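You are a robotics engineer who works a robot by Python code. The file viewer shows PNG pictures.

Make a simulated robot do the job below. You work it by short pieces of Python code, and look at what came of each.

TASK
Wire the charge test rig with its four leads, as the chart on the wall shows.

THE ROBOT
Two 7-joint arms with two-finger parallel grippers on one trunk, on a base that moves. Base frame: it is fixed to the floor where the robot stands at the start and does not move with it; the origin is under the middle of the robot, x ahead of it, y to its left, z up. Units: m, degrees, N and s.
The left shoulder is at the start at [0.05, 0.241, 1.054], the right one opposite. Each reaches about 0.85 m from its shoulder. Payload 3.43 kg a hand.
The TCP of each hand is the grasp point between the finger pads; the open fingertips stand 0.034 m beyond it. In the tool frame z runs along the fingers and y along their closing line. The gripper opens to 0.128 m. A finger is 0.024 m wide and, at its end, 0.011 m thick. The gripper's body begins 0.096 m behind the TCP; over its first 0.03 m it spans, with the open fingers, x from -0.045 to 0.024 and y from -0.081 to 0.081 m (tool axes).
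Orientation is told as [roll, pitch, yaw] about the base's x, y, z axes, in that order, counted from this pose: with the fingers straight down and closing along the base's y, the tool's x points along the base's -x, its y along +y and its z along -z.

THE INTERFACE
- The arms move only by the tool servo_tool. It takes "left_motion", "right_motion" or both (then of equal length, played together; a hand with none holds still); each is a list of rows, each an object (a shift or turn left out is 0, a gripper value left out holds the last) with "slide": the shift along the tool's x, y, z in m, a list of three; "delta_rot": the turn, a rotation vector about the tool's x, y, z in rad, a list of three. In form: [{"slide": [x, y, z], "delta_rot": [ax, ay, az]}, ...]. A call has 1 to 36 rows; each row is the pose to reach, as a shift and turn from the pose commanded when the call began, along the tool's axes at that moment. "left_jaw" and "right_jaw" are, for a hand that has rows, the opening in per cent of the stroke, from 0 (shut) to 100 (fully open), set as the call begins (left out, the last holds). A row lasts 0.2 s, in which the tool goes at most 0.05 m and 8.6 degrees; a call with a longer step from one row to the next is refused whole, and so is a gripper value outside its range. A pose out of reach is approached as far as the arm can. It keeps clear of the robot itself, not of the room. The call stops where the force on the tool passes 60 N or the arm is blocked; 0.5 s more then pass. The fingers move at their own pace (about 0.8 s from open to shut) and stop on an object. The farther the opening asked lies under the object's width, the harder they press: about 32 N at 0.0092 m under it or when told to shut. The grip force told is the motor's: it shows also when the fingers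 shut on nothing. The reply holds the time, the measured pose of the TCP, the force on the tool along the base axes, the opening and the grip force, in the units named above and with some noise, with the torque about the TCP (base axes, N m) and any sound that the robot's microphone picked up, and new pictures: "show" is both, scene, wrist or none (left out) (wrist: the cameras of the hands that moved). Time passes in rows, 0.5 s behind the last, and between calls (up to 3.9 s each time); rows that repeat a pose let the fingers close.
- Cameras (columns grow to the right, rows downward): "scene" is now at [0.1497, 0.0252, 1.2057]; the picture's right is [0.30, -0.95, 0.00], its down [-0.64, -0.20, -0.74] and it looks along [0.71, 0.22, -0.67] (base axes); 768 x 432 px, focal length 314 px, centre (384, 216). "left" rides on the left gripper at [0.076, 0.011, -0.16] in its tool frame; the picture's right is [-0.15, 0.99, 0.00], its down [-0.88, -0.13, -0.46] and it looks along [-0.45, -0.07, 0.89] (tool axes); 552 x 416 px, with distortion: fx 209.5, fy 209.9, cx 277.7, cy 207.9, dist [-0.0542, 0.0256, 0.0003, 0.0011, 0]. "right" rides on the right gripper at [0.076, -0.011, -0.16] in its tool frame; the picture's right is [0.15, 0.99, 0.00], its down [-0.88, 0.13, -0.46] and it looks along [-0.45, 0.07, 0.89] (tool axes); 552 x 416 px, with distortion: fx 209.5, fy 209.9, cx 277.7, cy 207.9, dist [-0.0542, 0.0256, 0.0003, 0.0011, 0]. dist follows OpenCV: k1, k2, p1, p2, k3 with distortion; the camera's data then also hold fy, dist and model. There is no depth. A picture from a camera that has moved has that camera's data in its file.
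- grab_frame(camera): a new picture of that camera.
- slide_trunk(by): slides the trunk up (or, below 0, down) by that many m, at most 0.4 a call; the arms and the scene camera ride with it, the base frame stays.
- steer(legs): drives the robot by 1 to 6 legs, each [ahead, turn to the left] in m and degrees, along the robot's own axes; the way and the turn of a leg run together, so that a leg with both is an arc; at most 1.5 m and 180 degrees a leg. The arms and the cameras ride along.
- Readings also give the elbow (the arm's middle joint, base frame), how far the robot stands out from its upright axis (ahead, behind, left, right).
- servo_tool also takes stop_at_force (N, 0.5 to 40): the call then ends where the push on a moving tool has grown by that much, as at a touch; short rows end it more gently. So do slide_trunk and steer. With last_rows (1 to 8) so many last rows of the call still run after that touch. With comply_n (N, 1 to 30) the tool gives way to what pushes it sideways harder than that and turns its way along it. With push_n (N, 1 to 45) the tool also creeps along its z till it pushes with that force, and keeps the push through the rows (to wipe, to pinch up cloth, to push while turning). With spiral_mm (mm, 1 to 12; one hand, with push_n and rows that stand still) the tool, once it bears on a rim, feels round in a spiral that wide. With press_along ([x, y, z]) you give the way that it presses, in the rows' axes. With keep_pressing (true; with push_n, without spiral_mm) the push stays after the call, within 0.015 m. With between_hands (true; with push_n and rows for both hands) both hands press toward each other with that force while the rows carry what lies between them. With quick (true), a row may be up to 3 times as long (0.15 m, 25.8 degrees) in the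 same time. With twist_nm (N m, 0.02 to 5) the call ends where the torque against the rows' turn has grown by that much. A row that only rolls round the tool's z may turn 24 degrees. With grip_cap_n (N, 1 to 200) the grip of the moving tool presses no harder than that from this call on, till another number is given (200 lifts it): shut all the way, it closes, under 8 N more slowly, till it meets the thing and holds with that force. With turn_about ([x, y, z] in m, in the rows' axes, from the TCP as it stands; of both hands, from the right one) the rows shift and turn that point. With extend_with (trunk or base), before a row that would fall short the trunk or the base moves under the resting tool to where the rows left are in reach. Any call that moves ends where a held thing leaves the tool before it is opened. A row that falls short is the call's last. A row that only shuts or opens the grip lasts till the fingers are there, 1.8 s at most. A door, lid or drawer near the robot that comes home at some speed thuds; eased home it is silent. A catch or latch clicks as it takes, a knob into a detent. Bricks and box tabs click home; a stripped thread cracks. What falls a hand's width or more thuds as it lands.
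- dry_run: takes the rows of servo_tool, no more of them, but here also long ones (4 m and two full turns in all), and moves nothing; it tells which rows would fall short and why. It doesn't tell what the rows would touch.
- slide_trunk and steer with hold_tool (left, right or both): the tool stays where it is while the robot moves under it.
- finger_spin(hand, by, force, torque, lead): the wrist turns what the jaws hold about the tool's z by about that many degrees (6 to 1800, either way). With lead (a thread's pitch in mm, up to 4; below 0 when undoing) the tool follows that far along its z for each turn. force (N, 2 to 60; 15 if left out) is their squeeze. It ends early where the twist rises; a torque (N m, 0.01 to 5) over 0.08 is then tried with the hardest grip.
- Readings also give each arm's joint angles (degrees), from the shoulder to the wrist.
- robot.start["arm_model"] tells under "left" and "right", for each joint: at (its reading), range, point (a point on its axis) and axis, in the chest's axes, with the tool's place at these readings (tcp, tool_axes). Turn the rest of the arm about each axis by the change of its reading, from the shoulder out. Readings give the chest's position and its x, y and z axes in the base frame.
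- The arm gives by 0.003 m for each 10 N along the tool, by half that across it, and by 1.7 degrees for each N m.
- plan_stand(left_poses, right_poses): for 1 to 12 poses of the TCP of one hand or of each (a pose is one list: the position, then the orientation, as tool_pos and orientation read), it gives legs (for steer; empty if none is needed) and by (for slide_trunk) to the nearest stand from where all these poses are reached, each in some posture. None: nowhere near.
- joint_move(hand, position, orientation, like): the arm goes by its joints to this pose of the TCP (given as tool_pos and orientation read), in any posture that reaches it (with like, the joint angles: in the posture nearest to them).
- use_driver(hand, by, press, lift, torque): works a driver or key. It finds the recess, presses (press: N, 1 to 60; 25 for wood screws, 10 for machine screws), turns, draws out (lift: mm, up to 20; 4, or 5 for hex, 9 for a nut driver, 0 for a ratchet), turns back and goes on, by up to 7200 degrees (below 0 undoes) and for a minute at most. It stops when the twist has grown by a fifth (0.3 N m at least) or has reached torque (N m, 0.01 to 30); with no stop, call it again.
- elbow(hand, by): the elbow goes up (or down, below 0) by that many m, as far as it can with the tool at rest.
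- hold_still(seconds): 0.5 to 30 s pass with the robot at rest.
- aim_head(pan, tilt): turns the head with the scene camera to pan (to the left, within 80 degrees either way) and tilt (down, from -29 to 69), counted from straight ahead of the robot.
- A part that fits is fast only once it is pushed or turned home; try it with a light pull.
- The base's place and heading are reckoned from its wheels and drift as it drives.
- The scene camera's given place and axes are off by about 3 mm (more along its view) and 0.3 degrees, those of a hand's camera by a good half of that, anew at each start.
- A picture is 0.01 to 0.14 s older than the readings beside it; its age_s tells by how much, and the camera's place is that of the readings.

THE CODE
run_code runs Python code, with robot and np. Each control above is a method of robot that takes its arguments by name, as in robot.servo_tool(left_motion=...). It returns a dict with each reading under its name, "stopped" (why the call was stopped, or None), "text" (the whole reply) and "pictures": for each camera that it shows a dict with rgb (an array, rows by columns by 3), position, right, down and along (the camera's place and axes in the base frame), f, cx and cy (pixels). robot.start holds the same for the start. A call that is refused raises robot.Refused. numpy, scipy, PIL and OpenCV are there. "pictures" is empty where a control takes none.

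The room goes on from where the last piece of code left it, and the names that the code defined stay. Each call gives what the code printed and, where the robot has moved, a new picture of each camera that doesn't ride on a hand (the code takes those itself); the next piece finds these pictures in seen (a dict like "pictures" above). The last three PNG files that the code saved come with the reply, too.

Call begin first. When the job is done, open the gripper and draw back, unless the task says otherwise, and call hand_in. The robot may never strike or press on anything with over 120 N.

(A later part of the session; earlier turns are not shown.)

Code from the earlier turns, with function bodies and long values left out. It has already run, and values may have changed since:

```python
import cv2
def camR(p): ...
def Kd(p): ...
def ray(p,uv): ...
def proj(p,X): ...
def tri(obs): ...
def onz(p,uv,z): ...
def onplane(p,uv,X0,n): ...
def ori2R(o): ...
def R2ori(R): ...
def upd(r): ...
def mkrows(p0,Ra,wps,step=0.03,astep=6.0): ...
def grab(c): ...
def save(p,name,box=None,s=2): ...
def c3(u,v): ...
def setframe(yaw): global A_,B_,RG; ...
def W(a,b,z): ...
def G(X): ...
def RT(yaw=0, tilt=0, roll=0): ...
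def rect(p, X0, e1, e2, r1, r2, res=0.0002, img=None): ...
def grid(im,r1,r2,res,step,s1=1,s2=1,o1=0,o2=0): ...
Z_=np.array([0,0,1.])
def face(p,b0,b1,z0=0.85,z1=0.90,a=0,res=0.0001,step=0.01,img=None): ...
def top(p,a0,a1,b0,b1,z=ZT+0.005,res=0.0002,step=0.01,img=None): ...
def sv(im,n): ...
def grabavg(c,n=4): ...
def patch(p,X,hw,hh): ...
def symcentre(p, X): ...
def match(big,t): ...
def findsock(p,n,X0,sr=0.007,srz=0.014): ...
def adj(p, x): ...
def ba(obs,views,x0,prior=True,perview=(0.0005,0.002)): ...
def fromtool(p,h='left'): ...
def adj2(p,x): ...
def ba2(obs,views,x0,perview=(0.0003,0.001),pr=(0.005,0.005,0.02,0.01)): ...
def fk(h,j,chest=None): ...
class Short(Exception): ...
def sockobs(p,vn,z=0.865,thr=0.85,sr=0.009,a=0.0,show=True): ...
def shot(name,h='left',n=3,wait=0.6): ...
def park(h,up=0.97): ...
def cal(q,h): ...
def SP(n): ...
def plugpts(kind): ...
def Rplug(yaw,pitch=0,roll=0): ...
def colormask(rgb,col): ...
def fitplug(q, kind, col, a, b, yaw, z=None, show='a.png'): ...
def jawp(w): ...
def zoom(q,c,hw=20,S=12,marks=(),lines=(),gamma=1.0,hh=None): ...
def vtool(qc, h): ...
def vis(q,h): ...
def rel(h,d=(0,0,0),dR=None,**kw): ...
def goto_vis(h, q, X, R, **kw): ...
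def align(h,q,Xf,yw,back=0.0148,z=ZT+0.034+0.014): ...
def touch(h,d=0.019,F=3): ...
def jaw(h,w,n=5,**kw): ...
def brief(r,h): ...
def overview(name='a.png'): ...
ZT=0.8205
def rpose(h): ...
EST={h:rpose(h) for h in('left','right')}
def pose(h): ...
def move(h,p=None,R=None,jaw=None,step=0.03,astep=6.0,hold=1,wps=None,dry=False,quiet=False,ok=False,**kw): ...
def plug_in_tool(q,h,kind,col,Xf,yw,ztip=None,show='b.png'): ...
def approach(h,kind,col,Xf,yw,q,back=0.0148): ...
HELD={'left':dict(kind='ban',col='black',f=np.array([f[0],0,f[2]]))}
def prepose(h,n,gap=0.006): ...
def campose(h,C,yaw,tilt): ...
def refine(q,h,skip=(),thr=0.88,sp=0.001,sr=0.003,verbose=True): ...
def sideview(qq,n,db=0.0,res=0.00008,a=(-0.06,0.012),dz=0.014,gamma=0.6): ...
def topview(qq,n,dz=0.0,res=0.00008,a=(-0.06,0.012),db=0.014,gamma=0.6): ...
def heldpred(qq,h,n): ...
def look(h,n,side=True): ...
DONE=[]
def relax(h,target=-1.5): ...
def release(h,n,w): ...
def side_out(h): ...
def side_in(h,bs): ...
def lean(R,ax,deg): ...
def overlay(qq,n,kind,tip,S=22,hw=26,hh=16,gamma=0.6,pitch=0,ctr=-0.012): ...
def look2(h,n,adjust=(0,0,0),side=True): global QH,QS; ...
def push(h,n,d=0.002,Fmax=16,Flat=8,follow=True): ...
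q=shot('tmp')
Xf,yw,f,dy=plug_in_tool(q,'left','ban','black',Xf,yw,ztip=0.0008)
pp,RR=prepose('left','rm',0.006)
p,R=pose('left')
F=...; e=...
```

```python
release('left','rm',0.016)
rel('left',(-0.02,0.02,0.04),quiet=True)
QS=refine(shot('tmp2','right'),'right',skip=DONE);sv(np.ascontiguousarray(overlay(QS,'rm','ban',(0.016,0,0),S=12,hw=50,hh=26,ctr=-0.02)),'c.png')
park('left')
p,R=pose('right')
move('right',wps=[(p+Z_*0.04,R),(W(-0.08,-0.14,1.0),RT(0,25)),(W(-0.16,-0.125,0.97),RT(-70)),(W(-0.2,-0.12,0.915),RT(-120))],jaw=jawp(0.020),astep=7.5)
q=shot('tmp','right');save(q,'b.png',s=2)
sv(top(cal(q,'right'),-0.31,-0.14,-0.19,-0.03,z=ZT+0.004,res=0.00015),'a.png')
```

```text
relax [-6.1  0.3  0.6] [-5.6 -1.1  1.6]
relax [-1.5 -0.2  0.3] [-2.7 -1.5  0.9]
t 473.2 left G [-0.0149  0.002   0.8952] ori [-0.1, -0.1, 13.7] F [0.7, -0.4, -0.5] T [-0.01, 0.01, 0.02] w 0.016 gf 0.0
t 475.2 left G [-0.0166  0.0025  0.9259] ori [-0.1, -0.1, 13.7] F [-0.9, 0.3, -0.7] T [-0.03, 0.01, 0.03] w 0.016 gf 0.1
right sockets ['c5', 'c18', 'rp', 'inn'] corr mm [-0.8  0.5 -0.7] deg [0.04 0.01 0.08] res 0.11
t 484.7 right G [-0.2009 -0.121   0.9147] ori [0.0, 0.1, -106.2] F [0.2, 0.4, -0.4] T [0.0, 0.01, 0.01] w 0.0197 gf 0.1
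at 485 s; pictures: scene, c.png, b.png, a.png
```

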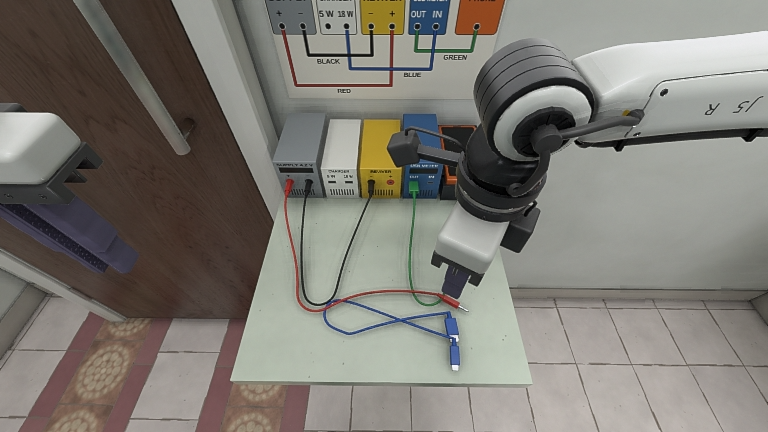

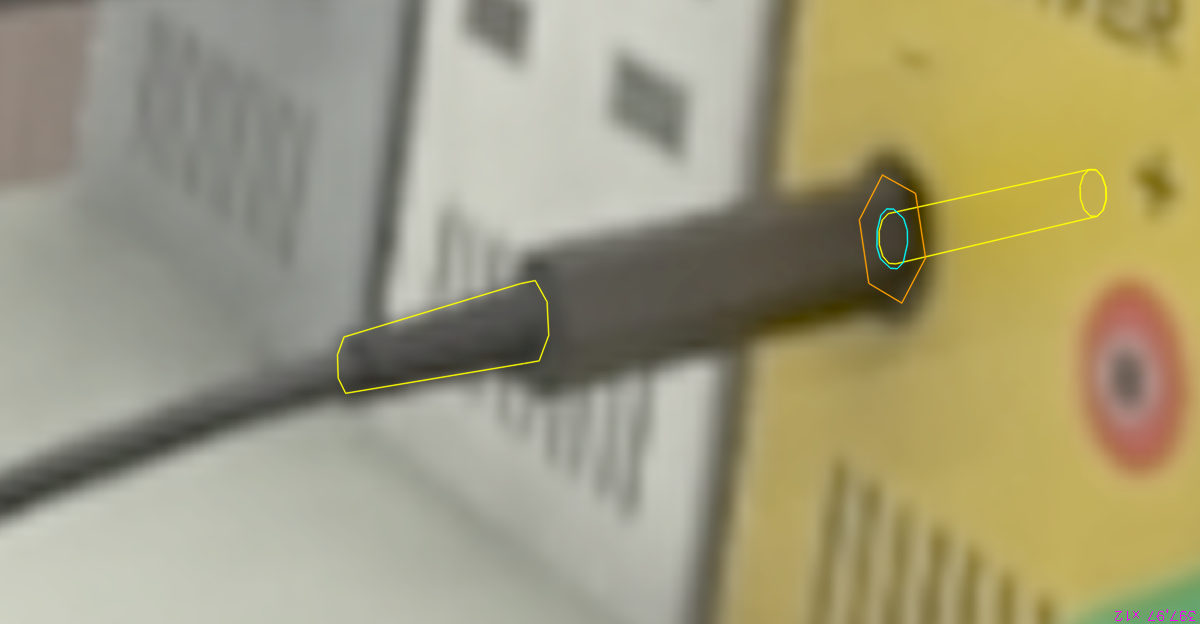

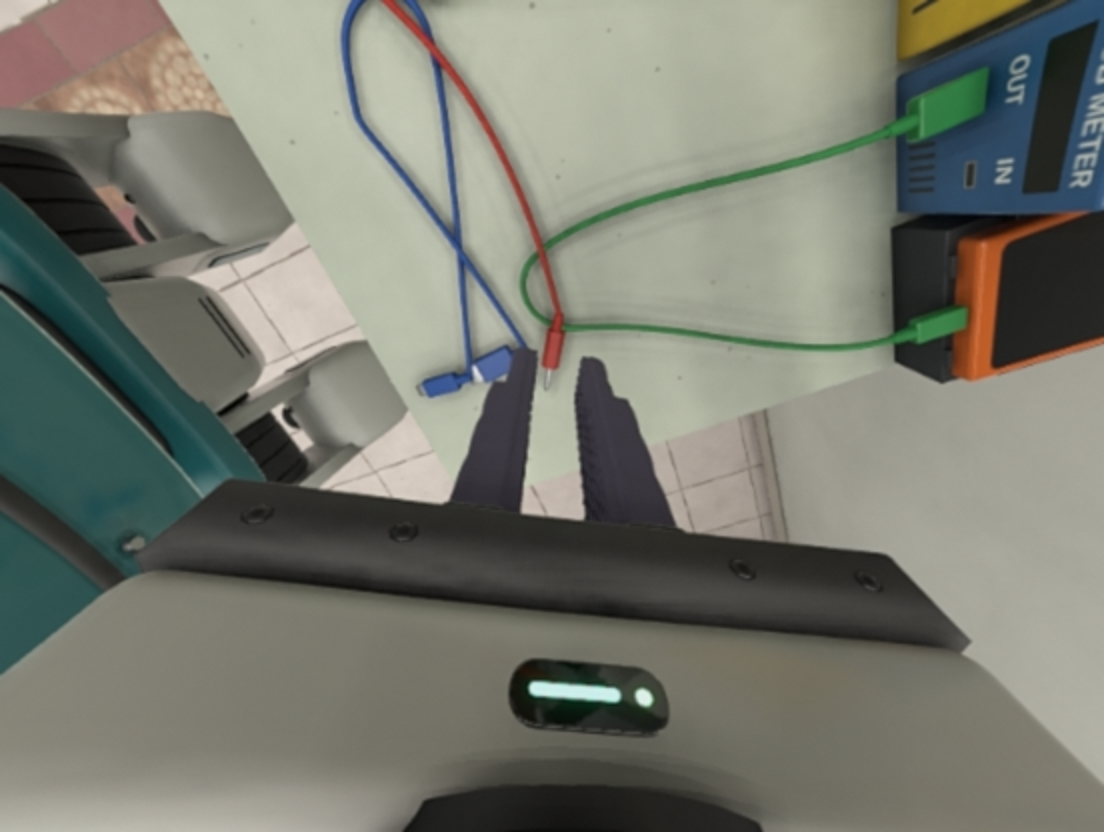

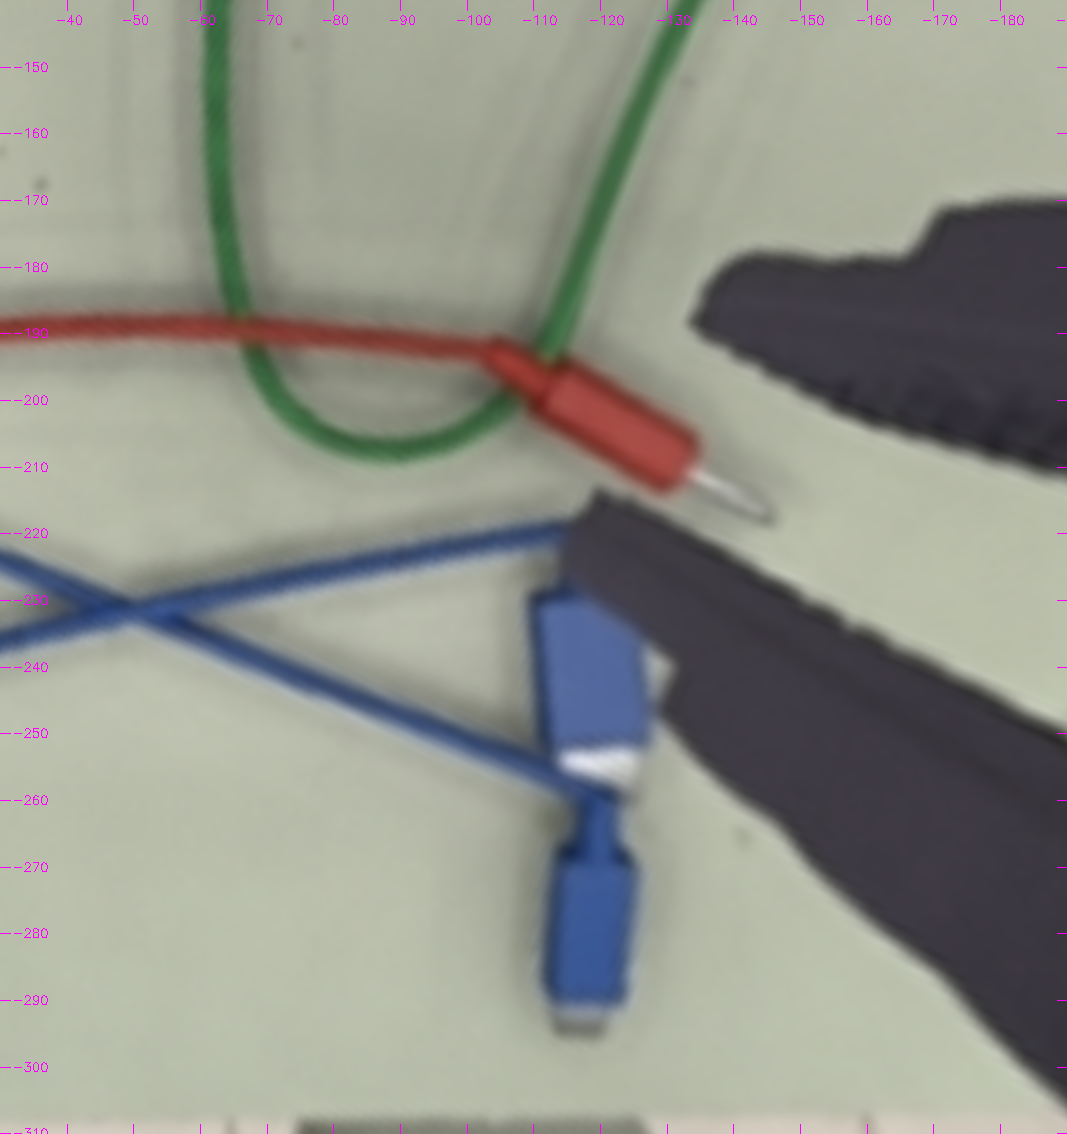

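```python
move('right',W(-0.189,-0.042,0.90),RT(-90),jaw=jawp(0.014),step=0.02,quiet=True)
q=shot('tmp','right')
sv(top(cal(q,'right'),-0.26,-0.08,-0.14,0.10,z=ZT+0.005,res=0.0002),'a.png')
```

```text
at 488 s; pictures: scene, a.png
```

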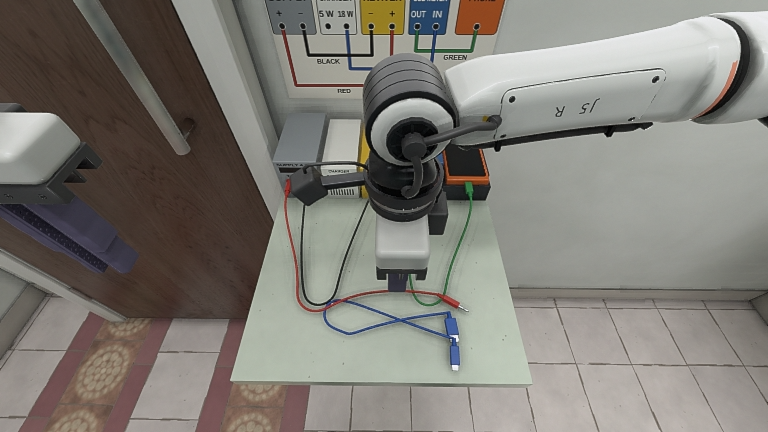

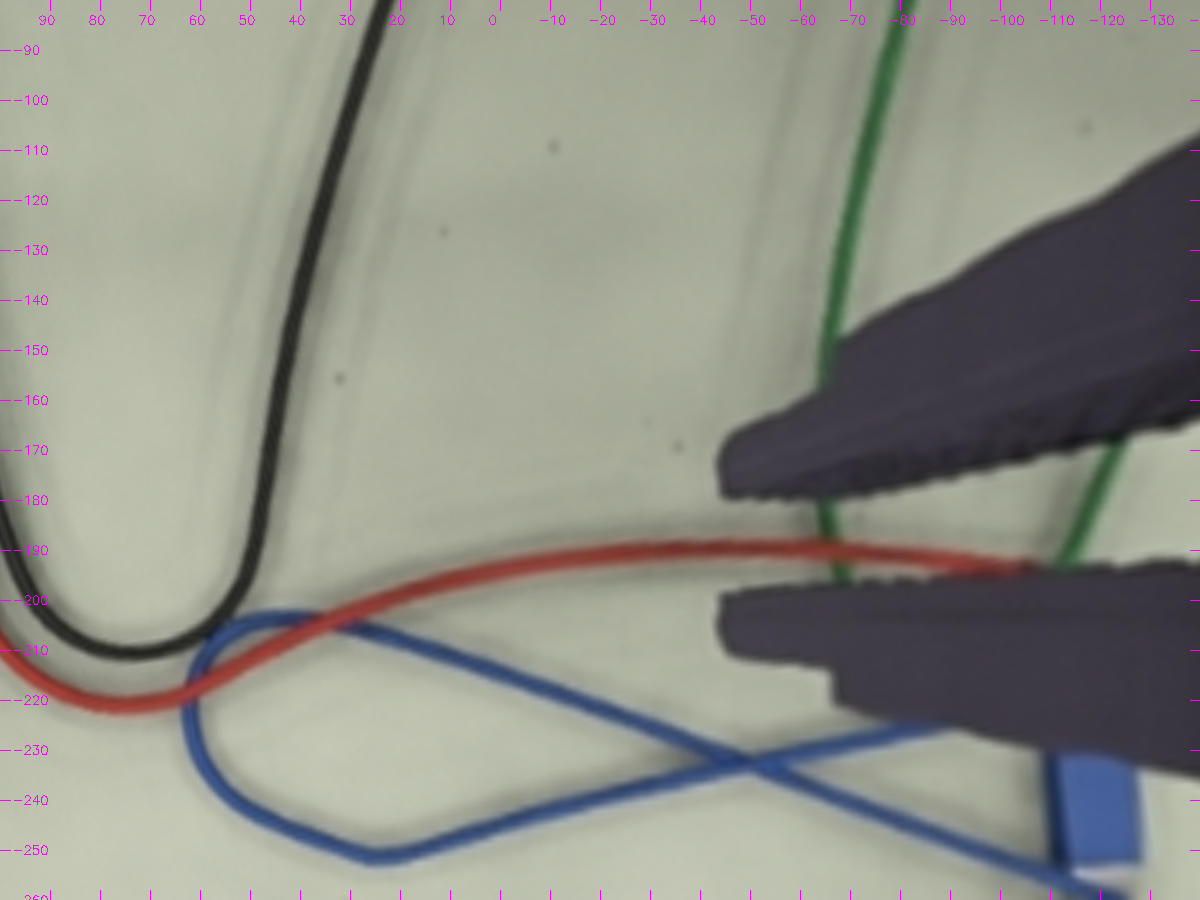

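```python
goto_vis('right',q,W(-0.1895,-0.044,ZT+0.034+0.014),RT(-90,0),step=0.012,quiet=True)
r=rel('right',(0,0,-0.019),step=0.0008,hold=0,stop_at_force=3)
rel('right',(0,0,0.001),quiet=True)
jaw('right',0.0)
wp=[(W(-0.189,-0.05,0.91),RT(-90)),(W(-0.18,-0.055,0.965),RT(-85)),(W(-0.125,-0.012,0.968),RT(-30))]
move('right',wps=wp,step=0.008,astep=4)
upd(robot.hold_still(seconds=1))
ql=shot('tmp2','left');save(ql,'a.png',(0,80,300,300),s=4)
```

```text
t 493.4 right G [-0.1885 -0.0445  0.853 ] ori [0.1, 0.2, -75.8] F [0.1, 0.0, -0.1] T [0.01, 0.01, -0.01] w 0.014 gf 0.0
   > stopped in row 20 (right hand): the force on the tool changed by as much as was asked; the commanded pose now lies on the row's line, as far along as the tool got
t 495.4 right G [-0.1882 -0.0456  0.8558] ori [0.1, 0.2, -75.8] F [0.3, -0.1, 0.3] T [0.02, -0.02, 0.0] w 0.0022 gf 31.8
t 501.4 right G [-0.1262 -0.0117  0.9687] ori [-0.2, -0.1, -16.2] F [-0.2, 0.5, 1.4] T [0.02, -0.02, 0.02] w 0.0022 gf 31.8
at 503 s; pictures: scene, a.png
```

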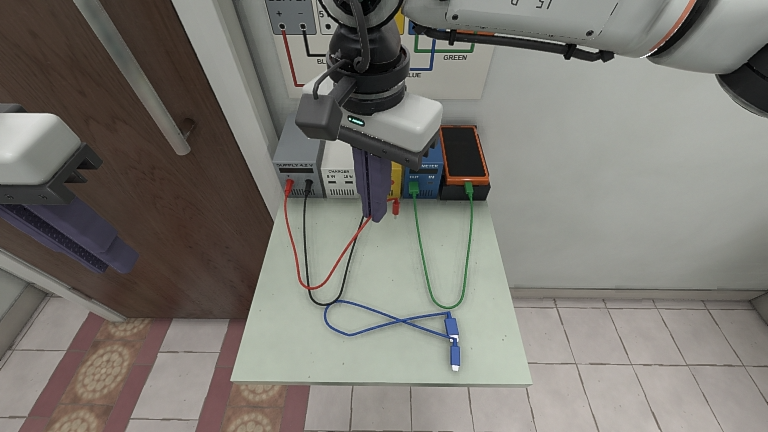

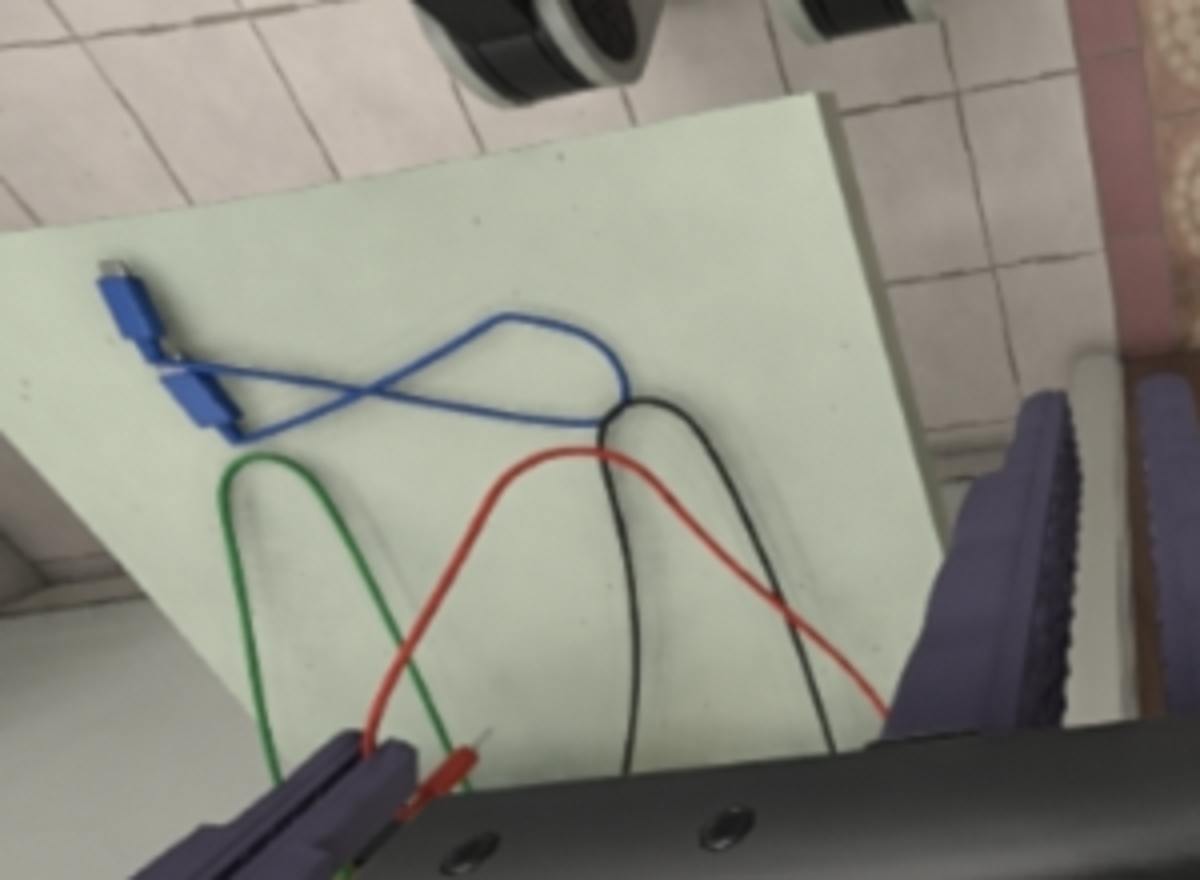

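```python
wp=[(W(-0.118,-0.008,0.935),RT(-25)),(W(-0.135,-0.002,0.915),RT(-22)),(W(-0.16,0.006,0.895),RT(-22)),(W(-0.18,0.012,0.865),RT(-22))]
move('right',wps=wp,step=0.005,astep=4)
ql=shot('tmp2','left');save(ql,'a.png',(0,80,300,300),s=4)
```

```text
t 509.0 right G [-0.1805  0.0124  0.8645] ori [0.0, 0.1, -8.2] F [0.4, 0.7, 0.5] T [0.03, -0.01, 0.0] w 0.0022 gf 32.1
at 510 s; pictures: scene, a.png
```

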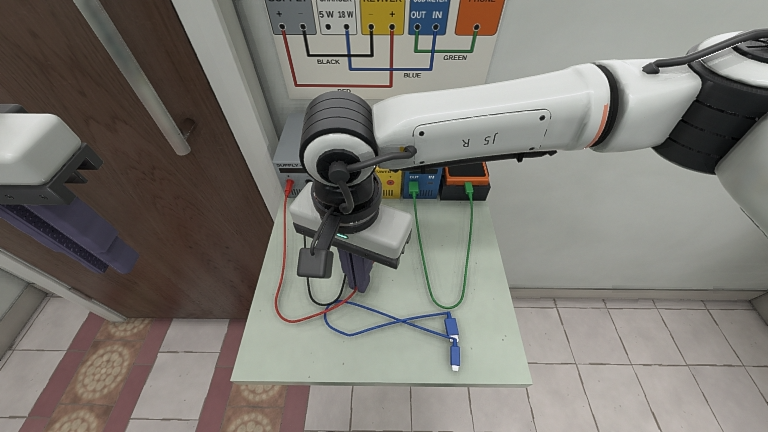

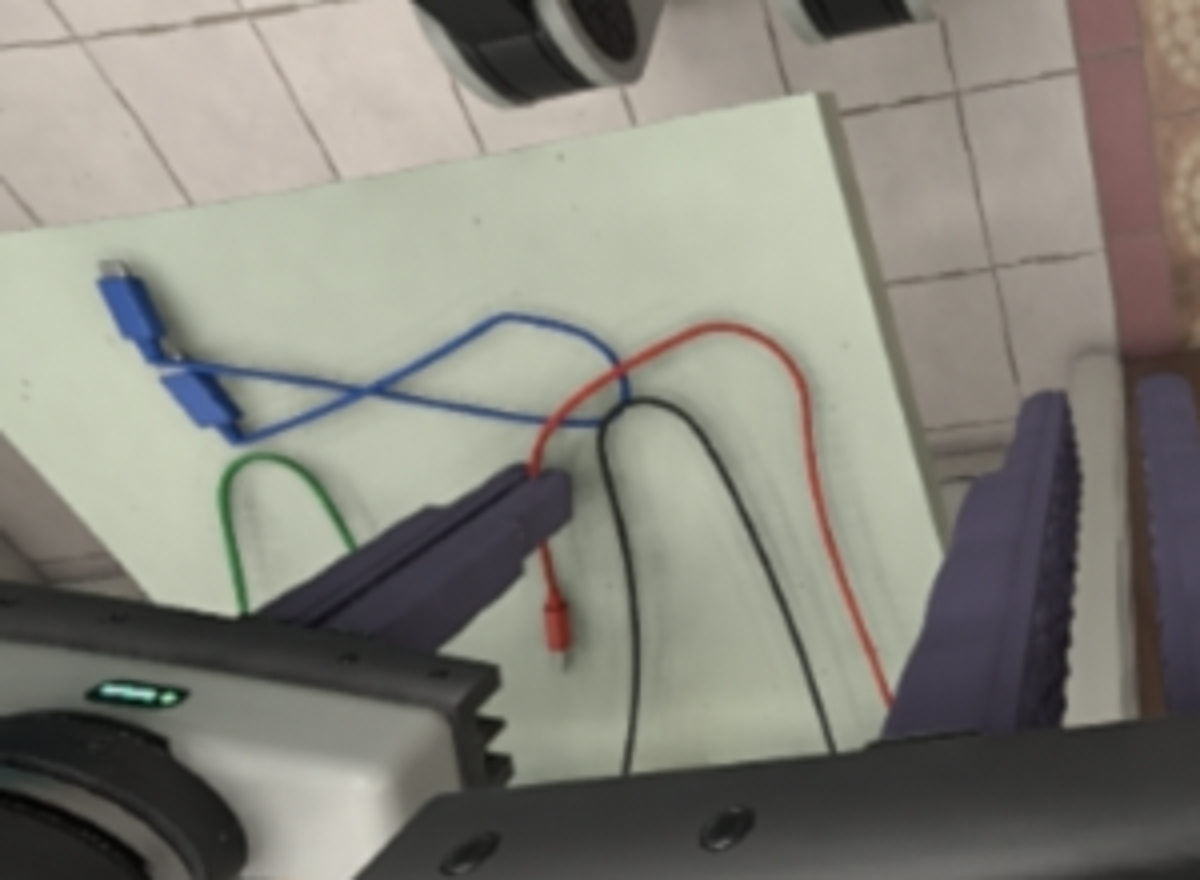

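```python
rel('right',(0,0,-0.004),step=0.002,quiet=True)
jaw('right',0.014)
rel('right',(0,0,0.04),step=0.012,quiet=True)
move('right',W(-0.11,-0.015,0.90),RT(-22),jaw=jawp(0.022),step=0.02,quiet=True)
q=shot('tmp','right')
def blob(qc,col,a,b,r=0.04):
    res=0.0005;im=top(qc,a-r,a+r,b-r,b+r,z=ZT+0.005,res=res,step=10)
    m=(colormask(im,col)>0.5).astype(np.uint8);m=cv2.morphologyEx(m,cv2.MORPH_OPEN,cv2.getStructuringElement(cv2.MORPH_ELLIPSE,(15,15)))
    n,lab,st,ce=cv2.connectedComponentsWithStats(m);k=1+np.argmin([np.hypot(*(c-r/res)) for c in ce[1:]])
    ys,xs=np.nonzero(lab==k);P_=np.c_[a+r-ys*res,b+r-xs*res];c=P_.mean(0);v=np.linalg.svd(P_-c)[2][0]
    return c[0],c[1],np.degrees(np.arctan2(v[1],v[0]))
a_,b_,y_=blob(cal(q,'right'),'red',-0.11,-0.015);y_=(y_+90)%180-90;print(a_,b_,y_)
Xf,yw=fitplug(cal(q,'right'),'ban','red',a_,b_,y_,show='b.png');save(q,'a.png',s=2)
```

```text
t 512.2 right G [-0.1805  0.0127  0.8623] ori [-0.1, 0.1, -8.2] F [0.6, -0.6, 0.6] T [0.01, 0.01, 0.0] w 0.0143 gf 0.3
-0.12344604700854662 -0.03332425213675224 33.45860132061543
plug front [-0.11   -0.0258  0.825 ] yaw 29.6 centre [-0.1204 -0.0317  0.825 ]
at 515 s; pictures: scene, b.png, a.png
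```

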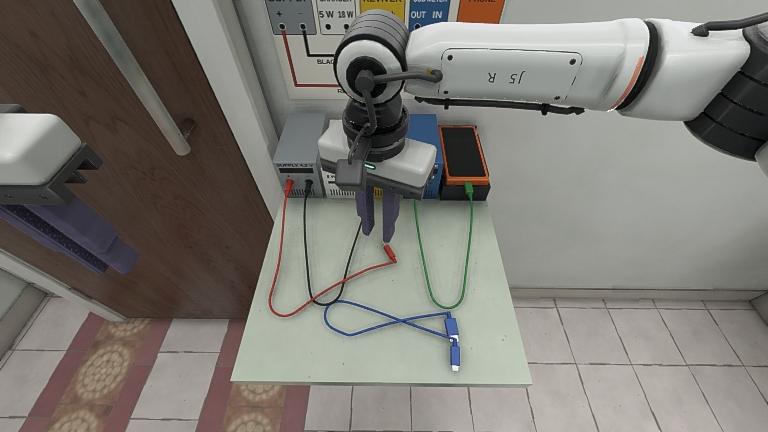

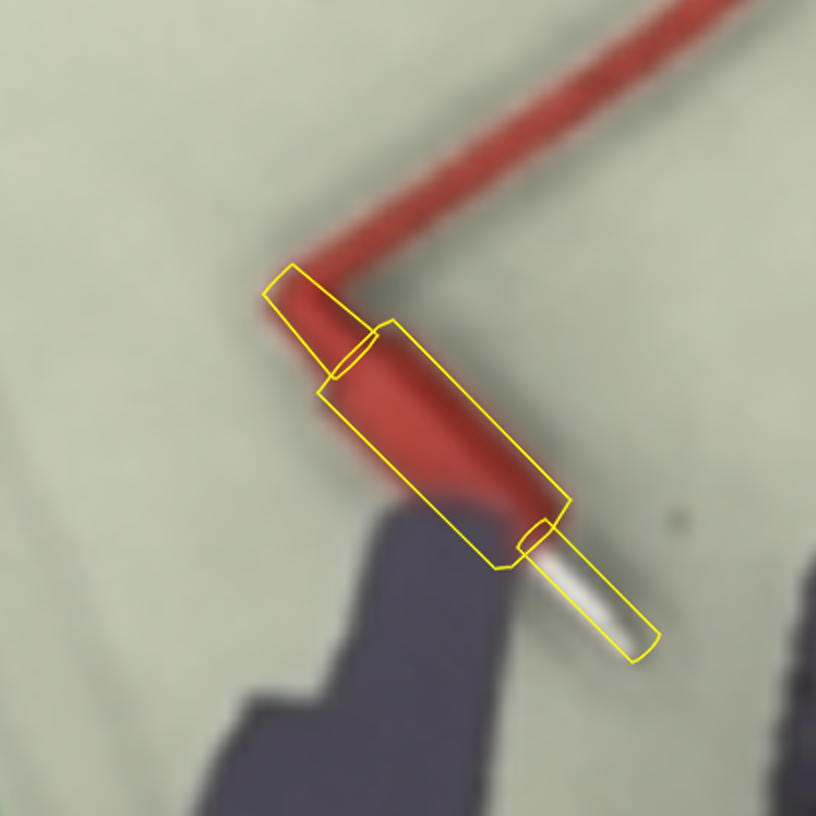

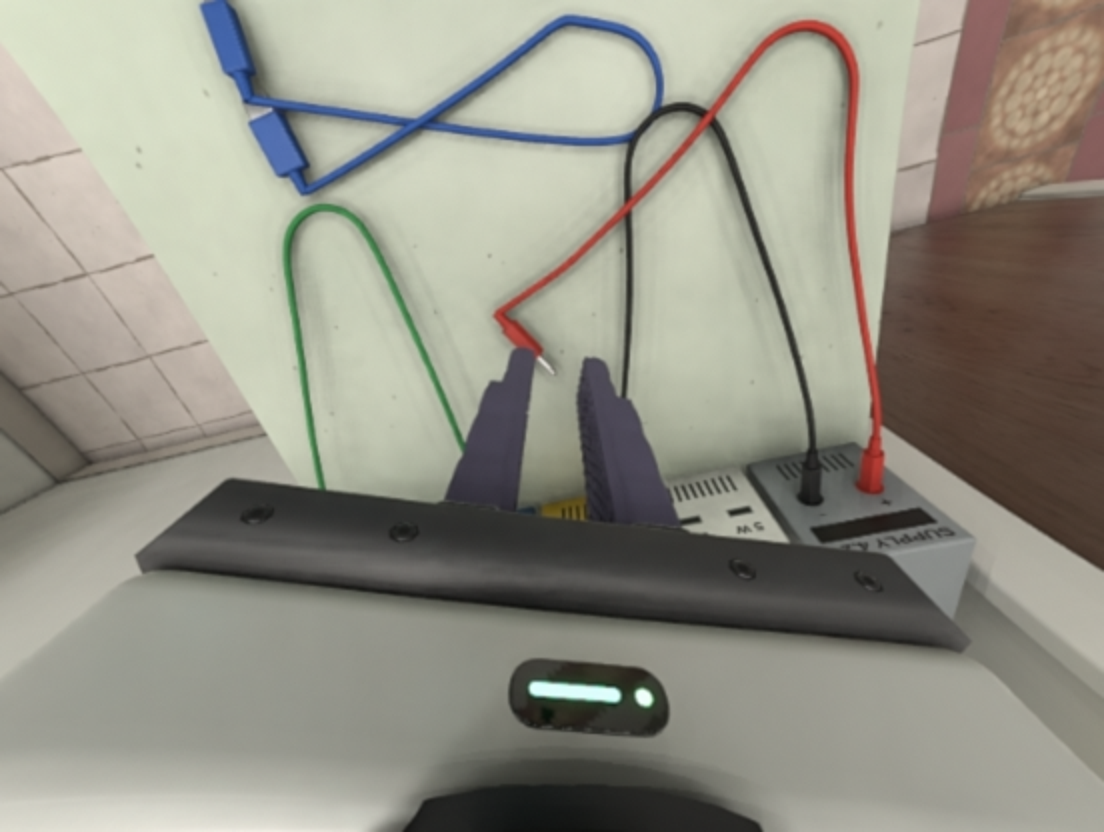

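```python
X=Xf-Rplug(yw)[:,0]*0.014;X[2]=0.895
goto_vis('right',q,X,RT(yw),step=0.012,astep=5,jaw=jawp(0.018),quiet=True)
q=shot('tmp','right');Xf,yw,f,dy=plug_in_tool(q,'right','ban','red',Xf,yw,show='a.png')
Xf,yw=approach('right','ban','red',Xf,yw,q,back=0.0138)
rel('right',(0,0,0.0008),quiet=True)
q=shot('tmp','right');Xf,yw,f,dy=plug_in_tool(q,'right','ban','red',Xf,yw,ztip=0.0008)
```

```text
plug front [-0.1101 -0.027   0.825 ] yaw 27.1 centre [-0.1208 -0.0325  0.825 ]
  front in tool [-0.0136 -0.0015  0.0688] dyaw -2.4
plug front [-0.1083 -0.028   0.825 ] yaw 27.1 centre [-0.119  -0.0335  0.825 ]
  front in tool [-0.0152 -0.0009  0.0429] dyaw -0.2
t 524.8 right G [-0.1218 -0.0339  0.8544] ori [-0.4, 0.2, 41.1] F [-0.6, -0.5, 0.9] T [0.02, -0.02, -0.04] w 0.0179 gf 0.1
   > stopped in row 22 (right hand): the force on the tool changed by as much as was asked; the commanded pose now lies on the row's line, as far along as the tool got
plug front [-0.1093 -0.0284  0.8239] yaw 26.8 centre [-0.12   -0.0338  0.8239]
  front in tool [-0.0145 -0.0004  0.0303] dyaw -0.3
at 526 s; pictures: scene, a.png, b.png
```

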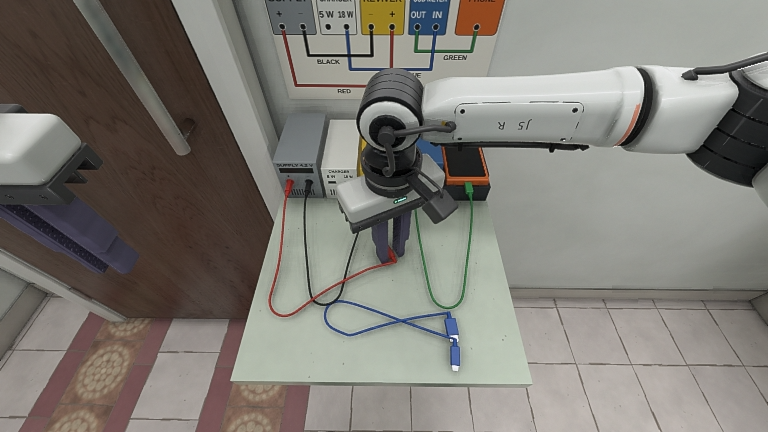

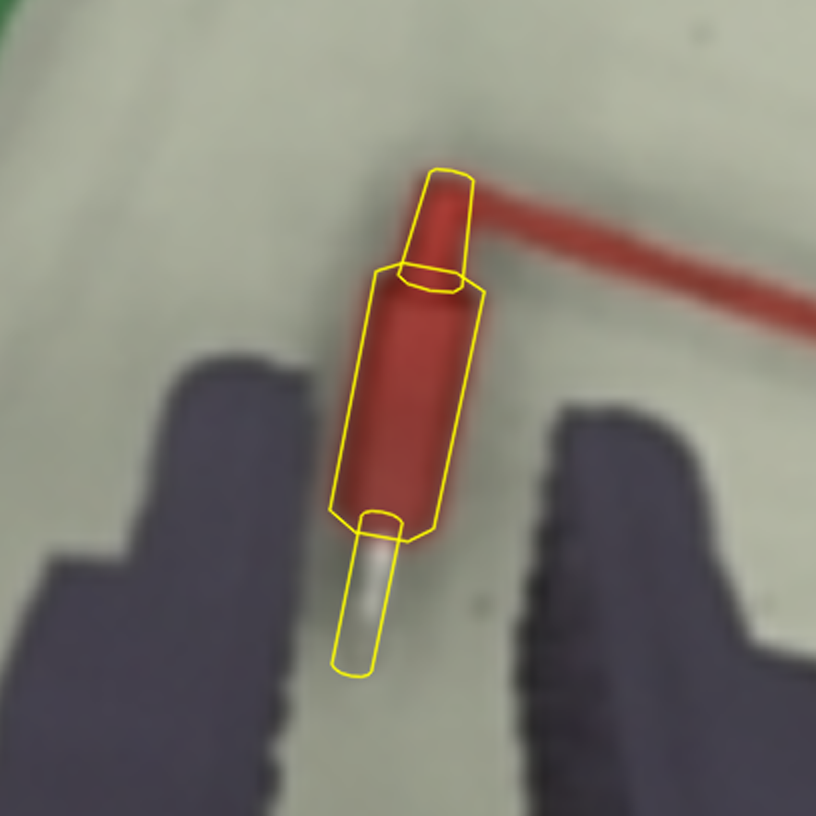

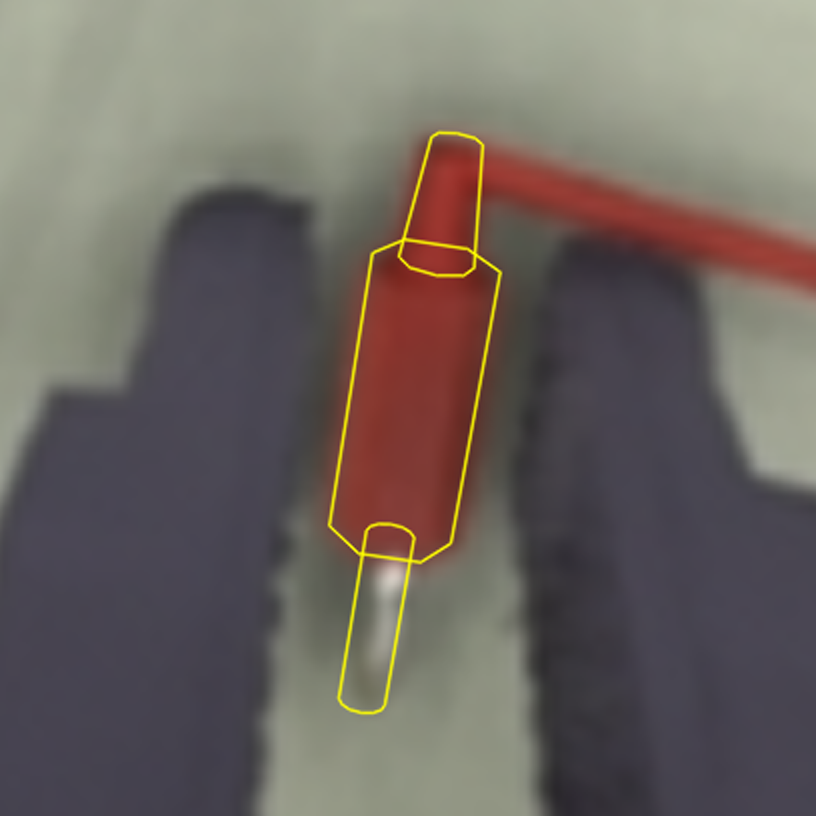

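```python
jaw('right',0.0)
HELD['right']=dict(kind='ban',col='red',f=np.array([f[0]-0.0005,0,f[2]]))
pp,RR=prepose('right','rp',0.006)
p,R=pose('right')
move('right',wps=[(p+Z_*0.03,R),(W(-0.075,-0.036,0.905),RT(5)),(pp-A_*0.008,RR),(pp,RR)],step=0.008,astep=4)
side_in('left',-0.032)
e=look2('right','rp')
```

```text
t 527.5 right G [-0.1206 -0.0334  0.8553] ori [-0.4, 0.2, 41.1] F [0.0, 0.7, -0.3] T [0.0, -0.01, 0.02] w 0.0099 gf 31.9
t 531.3 right G [-0.0374 -0.0337  0.8934] ori [0.0, -0.3, 14.0] F [0.0, -0.4, 0.3] T [-0.01, 0.04, 0.01] w 0.0099 gf 32.2
every row is in reach
t 534.2 left G [-0.0035  0.183   1.0005] ori [1.1, -56.8, -0.7] F [-8.1, -1.2, 2.4] T [0.03, 0.06, 0.24] w 0.0644 gf 0.1
   > stops so far: 1, the hardest at 68 N
   > stopped in row 13 (left hand): the force on the tool passed its limit at 68 N (the readings are from after the stop); the commanded pose is now the measured one
Traceback (most recent call last):
  File "code76", line 7, in <module>
    side_in('left',-0.032)
    ~~~~~~~^^^^^^^^^^^^^^^
  File "code40", line 13, in side_in
    if 'every row' in r['text']: move(h,wps=wp,jaw=50)
                                 ~~~~^^^^^^^^^^^^^^^^^
  File "code27", line 25, in move
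    if not ok and(short or(r['stopped'] and 'stop_at_force' not in kw and 'push_n' not in kw)): raise Short(r['text'][-400:])
                                                                                                ^^^^^^^^^^^^^^^^^^^^^^^^^^^^^
Short: 1]
stands out: [0.584, 0.28, 0.573, 0.333]
chest position: [0.0667, 0.0721, 1.147]
chest axes: [[0.9668, 0.2555, 0.0019], [-0.2555, 0.9668, -0.0018], [-0.0023, 0.0013, 1.0]]
head pan, tilt: [-0.1, 52.0]
stops so far: 1, the hardest at 68 N
stopped in row 13 (left hand): the force on the tool passed its limit at 68 N (the readings are from after the stop); the commanded pose is now the measured one
at 534 s; hardest force stop 68 N; pictures: scene
```

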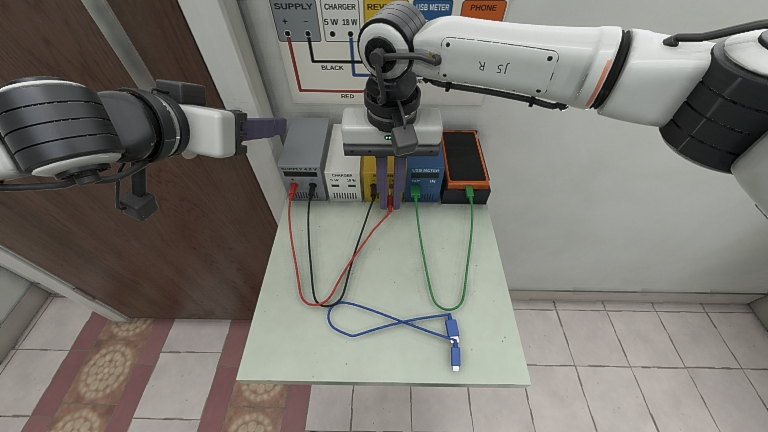

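```python
EST['left']=rpose('left')
r=rel('left',(-0.05,0,0.005),step=0.01)
print(r['text'])
q=shot('tmp2','left');save(q,'a.png',s=2)
qs=grabavg('scene');save(qs,'b.png',(150,0,520,330),s=3.5)
```

```text
t 536.3 left G [-0.0495  0.1845  1.004 ] ori [0.9, -56.0, -3.5] F [0.1, 0.5, -0.3] T [-0.01, 0.0, 0.0] w 0.0668 gf 0.1
   > stops so far: 1, the hardest at 68 N
time_s: 536.3
left_tool_pos: [0.4938, 0.395, 1.004]
left_orientation: [0.9, -56.0, -3.5]
left_ft_force: [0.1, 0.5, -0.3]
left_torque: [-0.01, 0.0, 0.0]
left_width: 0.0668
left_finger_force: 0.1
left_joint angles: [82.4, 71.3, -84.7, 137.3, -140.6, 57.1, -117.4]
left_elbow: [0.0942, 0.6249, 1.1362]
right_tool_pos: [0.5553, 0.1884, 0.8941]
right_orientation: [0.0, -0.2, 14.2]
right_ft_force: [0.3, 0.5, 0.3]
right_torque: [0.0, 0.03, 0.01]
right_width: 0.0099
right_finger_force: 32.2
right_joint angles: [89.9, 10.1, -92.9, 75.8, -89.6, 87.0, -113.6]
right_elbow: [0.4887, -0.1049, 1.1431]
left joints allow a turn about the tool's z of: [60.0, -360.0]
trunk travel left (down, up): [-0.319, 0.082]
robot x, y, heading: [0.0655, 0.0686, 15.2]
stands out: [0.545, 0.28, 0.588, 0.336]
chest position: [0.0695, 0.0705, 1.1462]
chest axes: [[0.9665, 0.2566, 0.0001], [-0.2566, 0.9665, 0.0], [-0.0002, 0.0, 1.0]]
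head pan, tilt: [-0.1, 52.0]
stops so far: 1, the hardest at 68 N
at 537 s; pictures: scene, a.png, b.png
```

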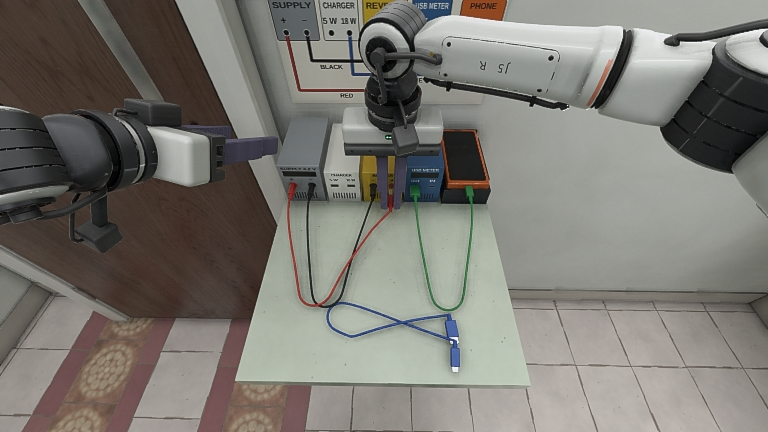

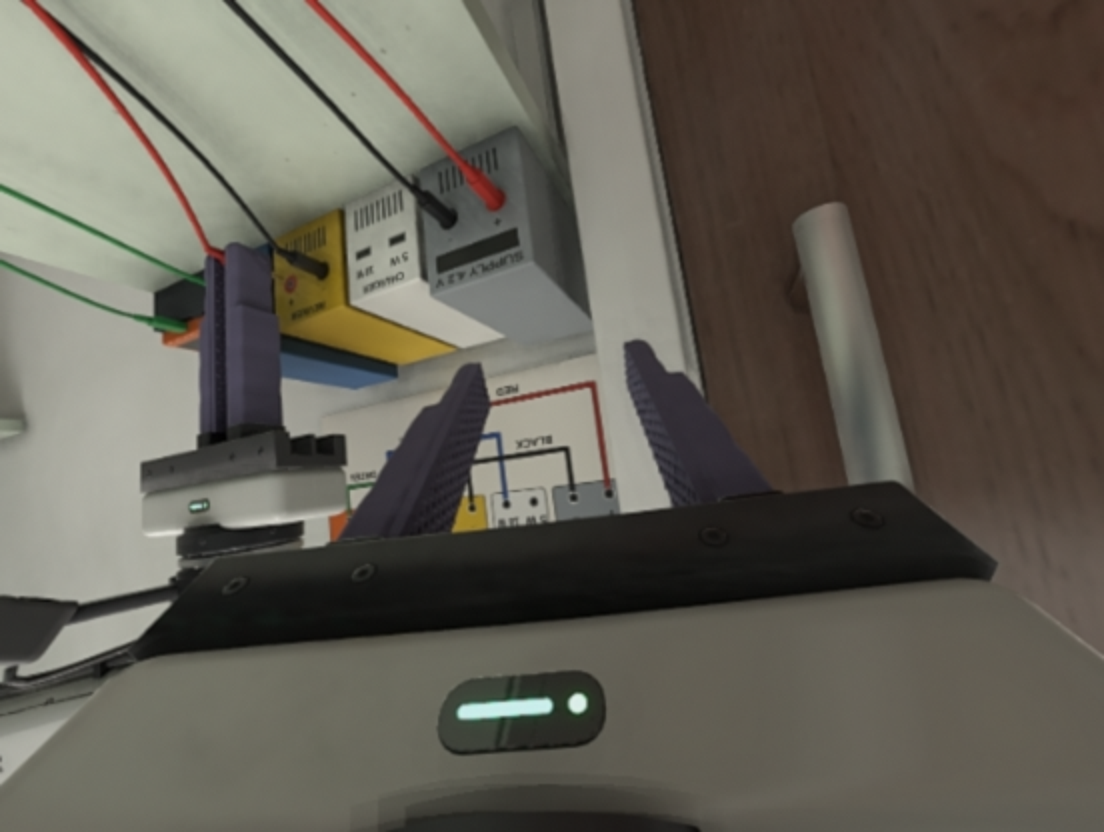

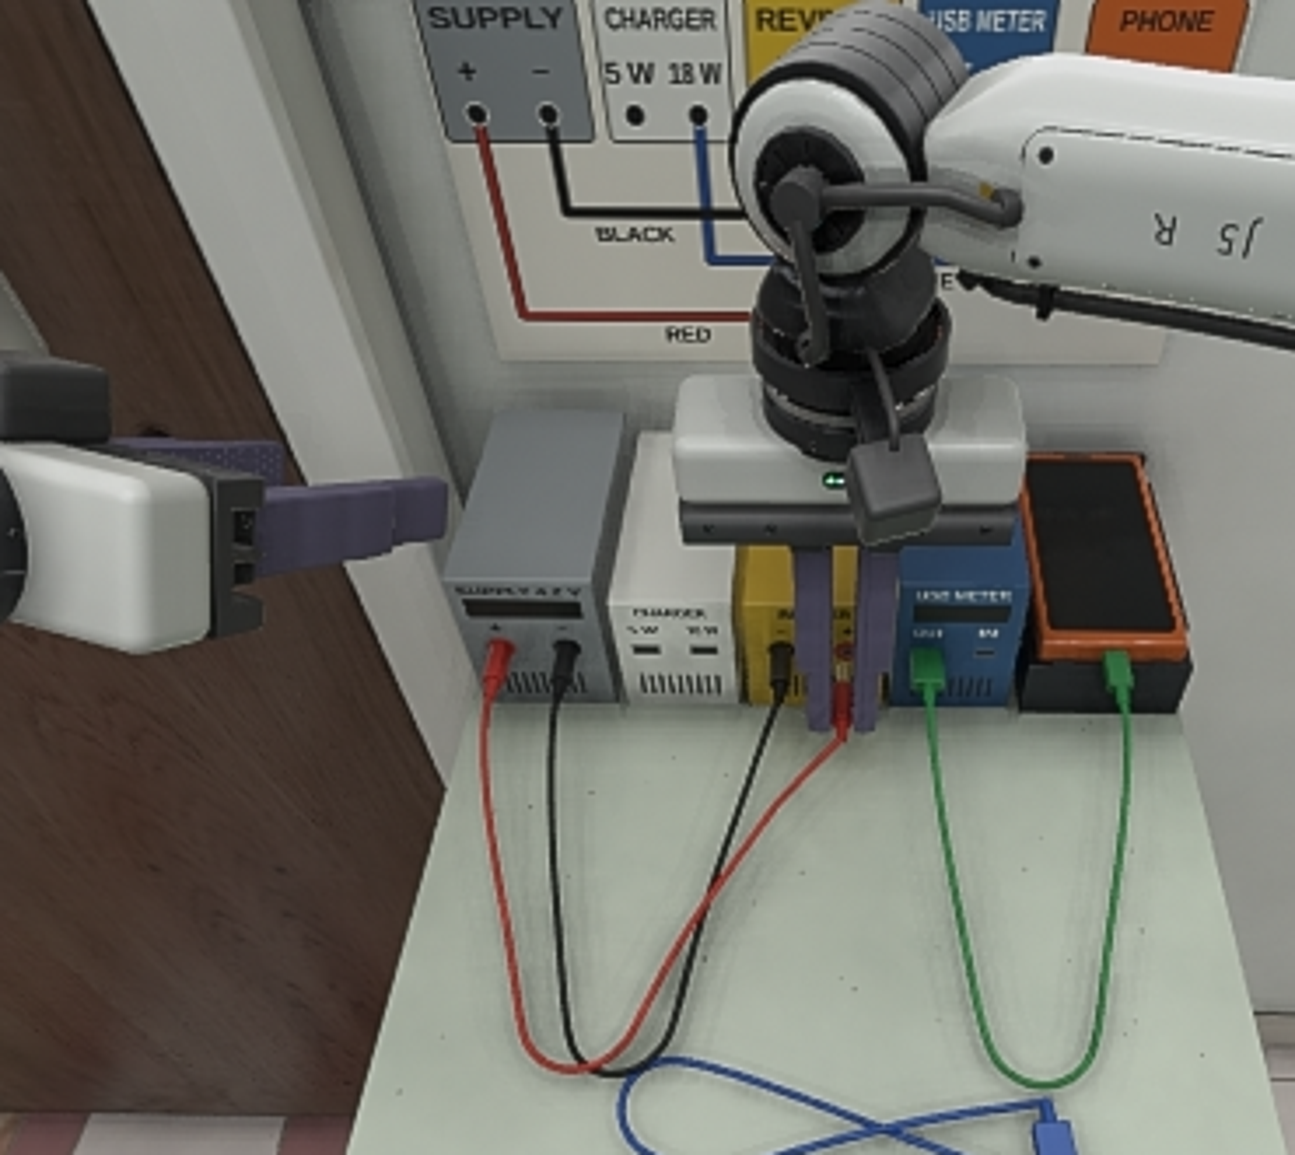

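```python
qc=cal(q,'left')
print('frame edge (front left)',G(tri([(qc,(640/2,100/2)),(qs,(150+395/3.5,680/3.5))])[0]))
EST['right']=rpose('right')
wp=[(W(-0.06,0.115,0.985),RT(-25,62)),(W(0.0,0.098,0.965),RT(-25,64))]
r=move('left',wps=wp,dry=True,step=0.01)
if 'every row' in r['text']: move('left',wps=wp,step=0.01,stop_at_force=6)
e=look2('right','rp')
```

```text
frame edge (front left) [0.0451 0.2364 0.7936]
every row is in reach
t 542.8 left G [-0.0003  0.0964  0.9628] ori [-0.3, -63.4, -12.9] F [0.2, -0.4, -0.3] T [0.02, -0.02, 0.0] w 0.0668 gf 0.0
   > stops so far: 1, the hardest at 68 N
right sockets ['c5', 'c18'] corr mm [ 0.4 -0.3 -0.1] deg [-0.03 -0.06  0.06] res 0.06
predicted tip vs socket (a,b,z) mm [-8.1  3.   0. ] ori [-0.08 -0.21  0.46]
F rig [-0.0988  0.4362 -0.4   ]
left sockets ['c5', 'c18'] corr mm [-1.5  0.2 -0.6] deg [ 0.13 -0.22  0.02] res 0.21
at 543 s; pictures: scene, b.png, a.png
```

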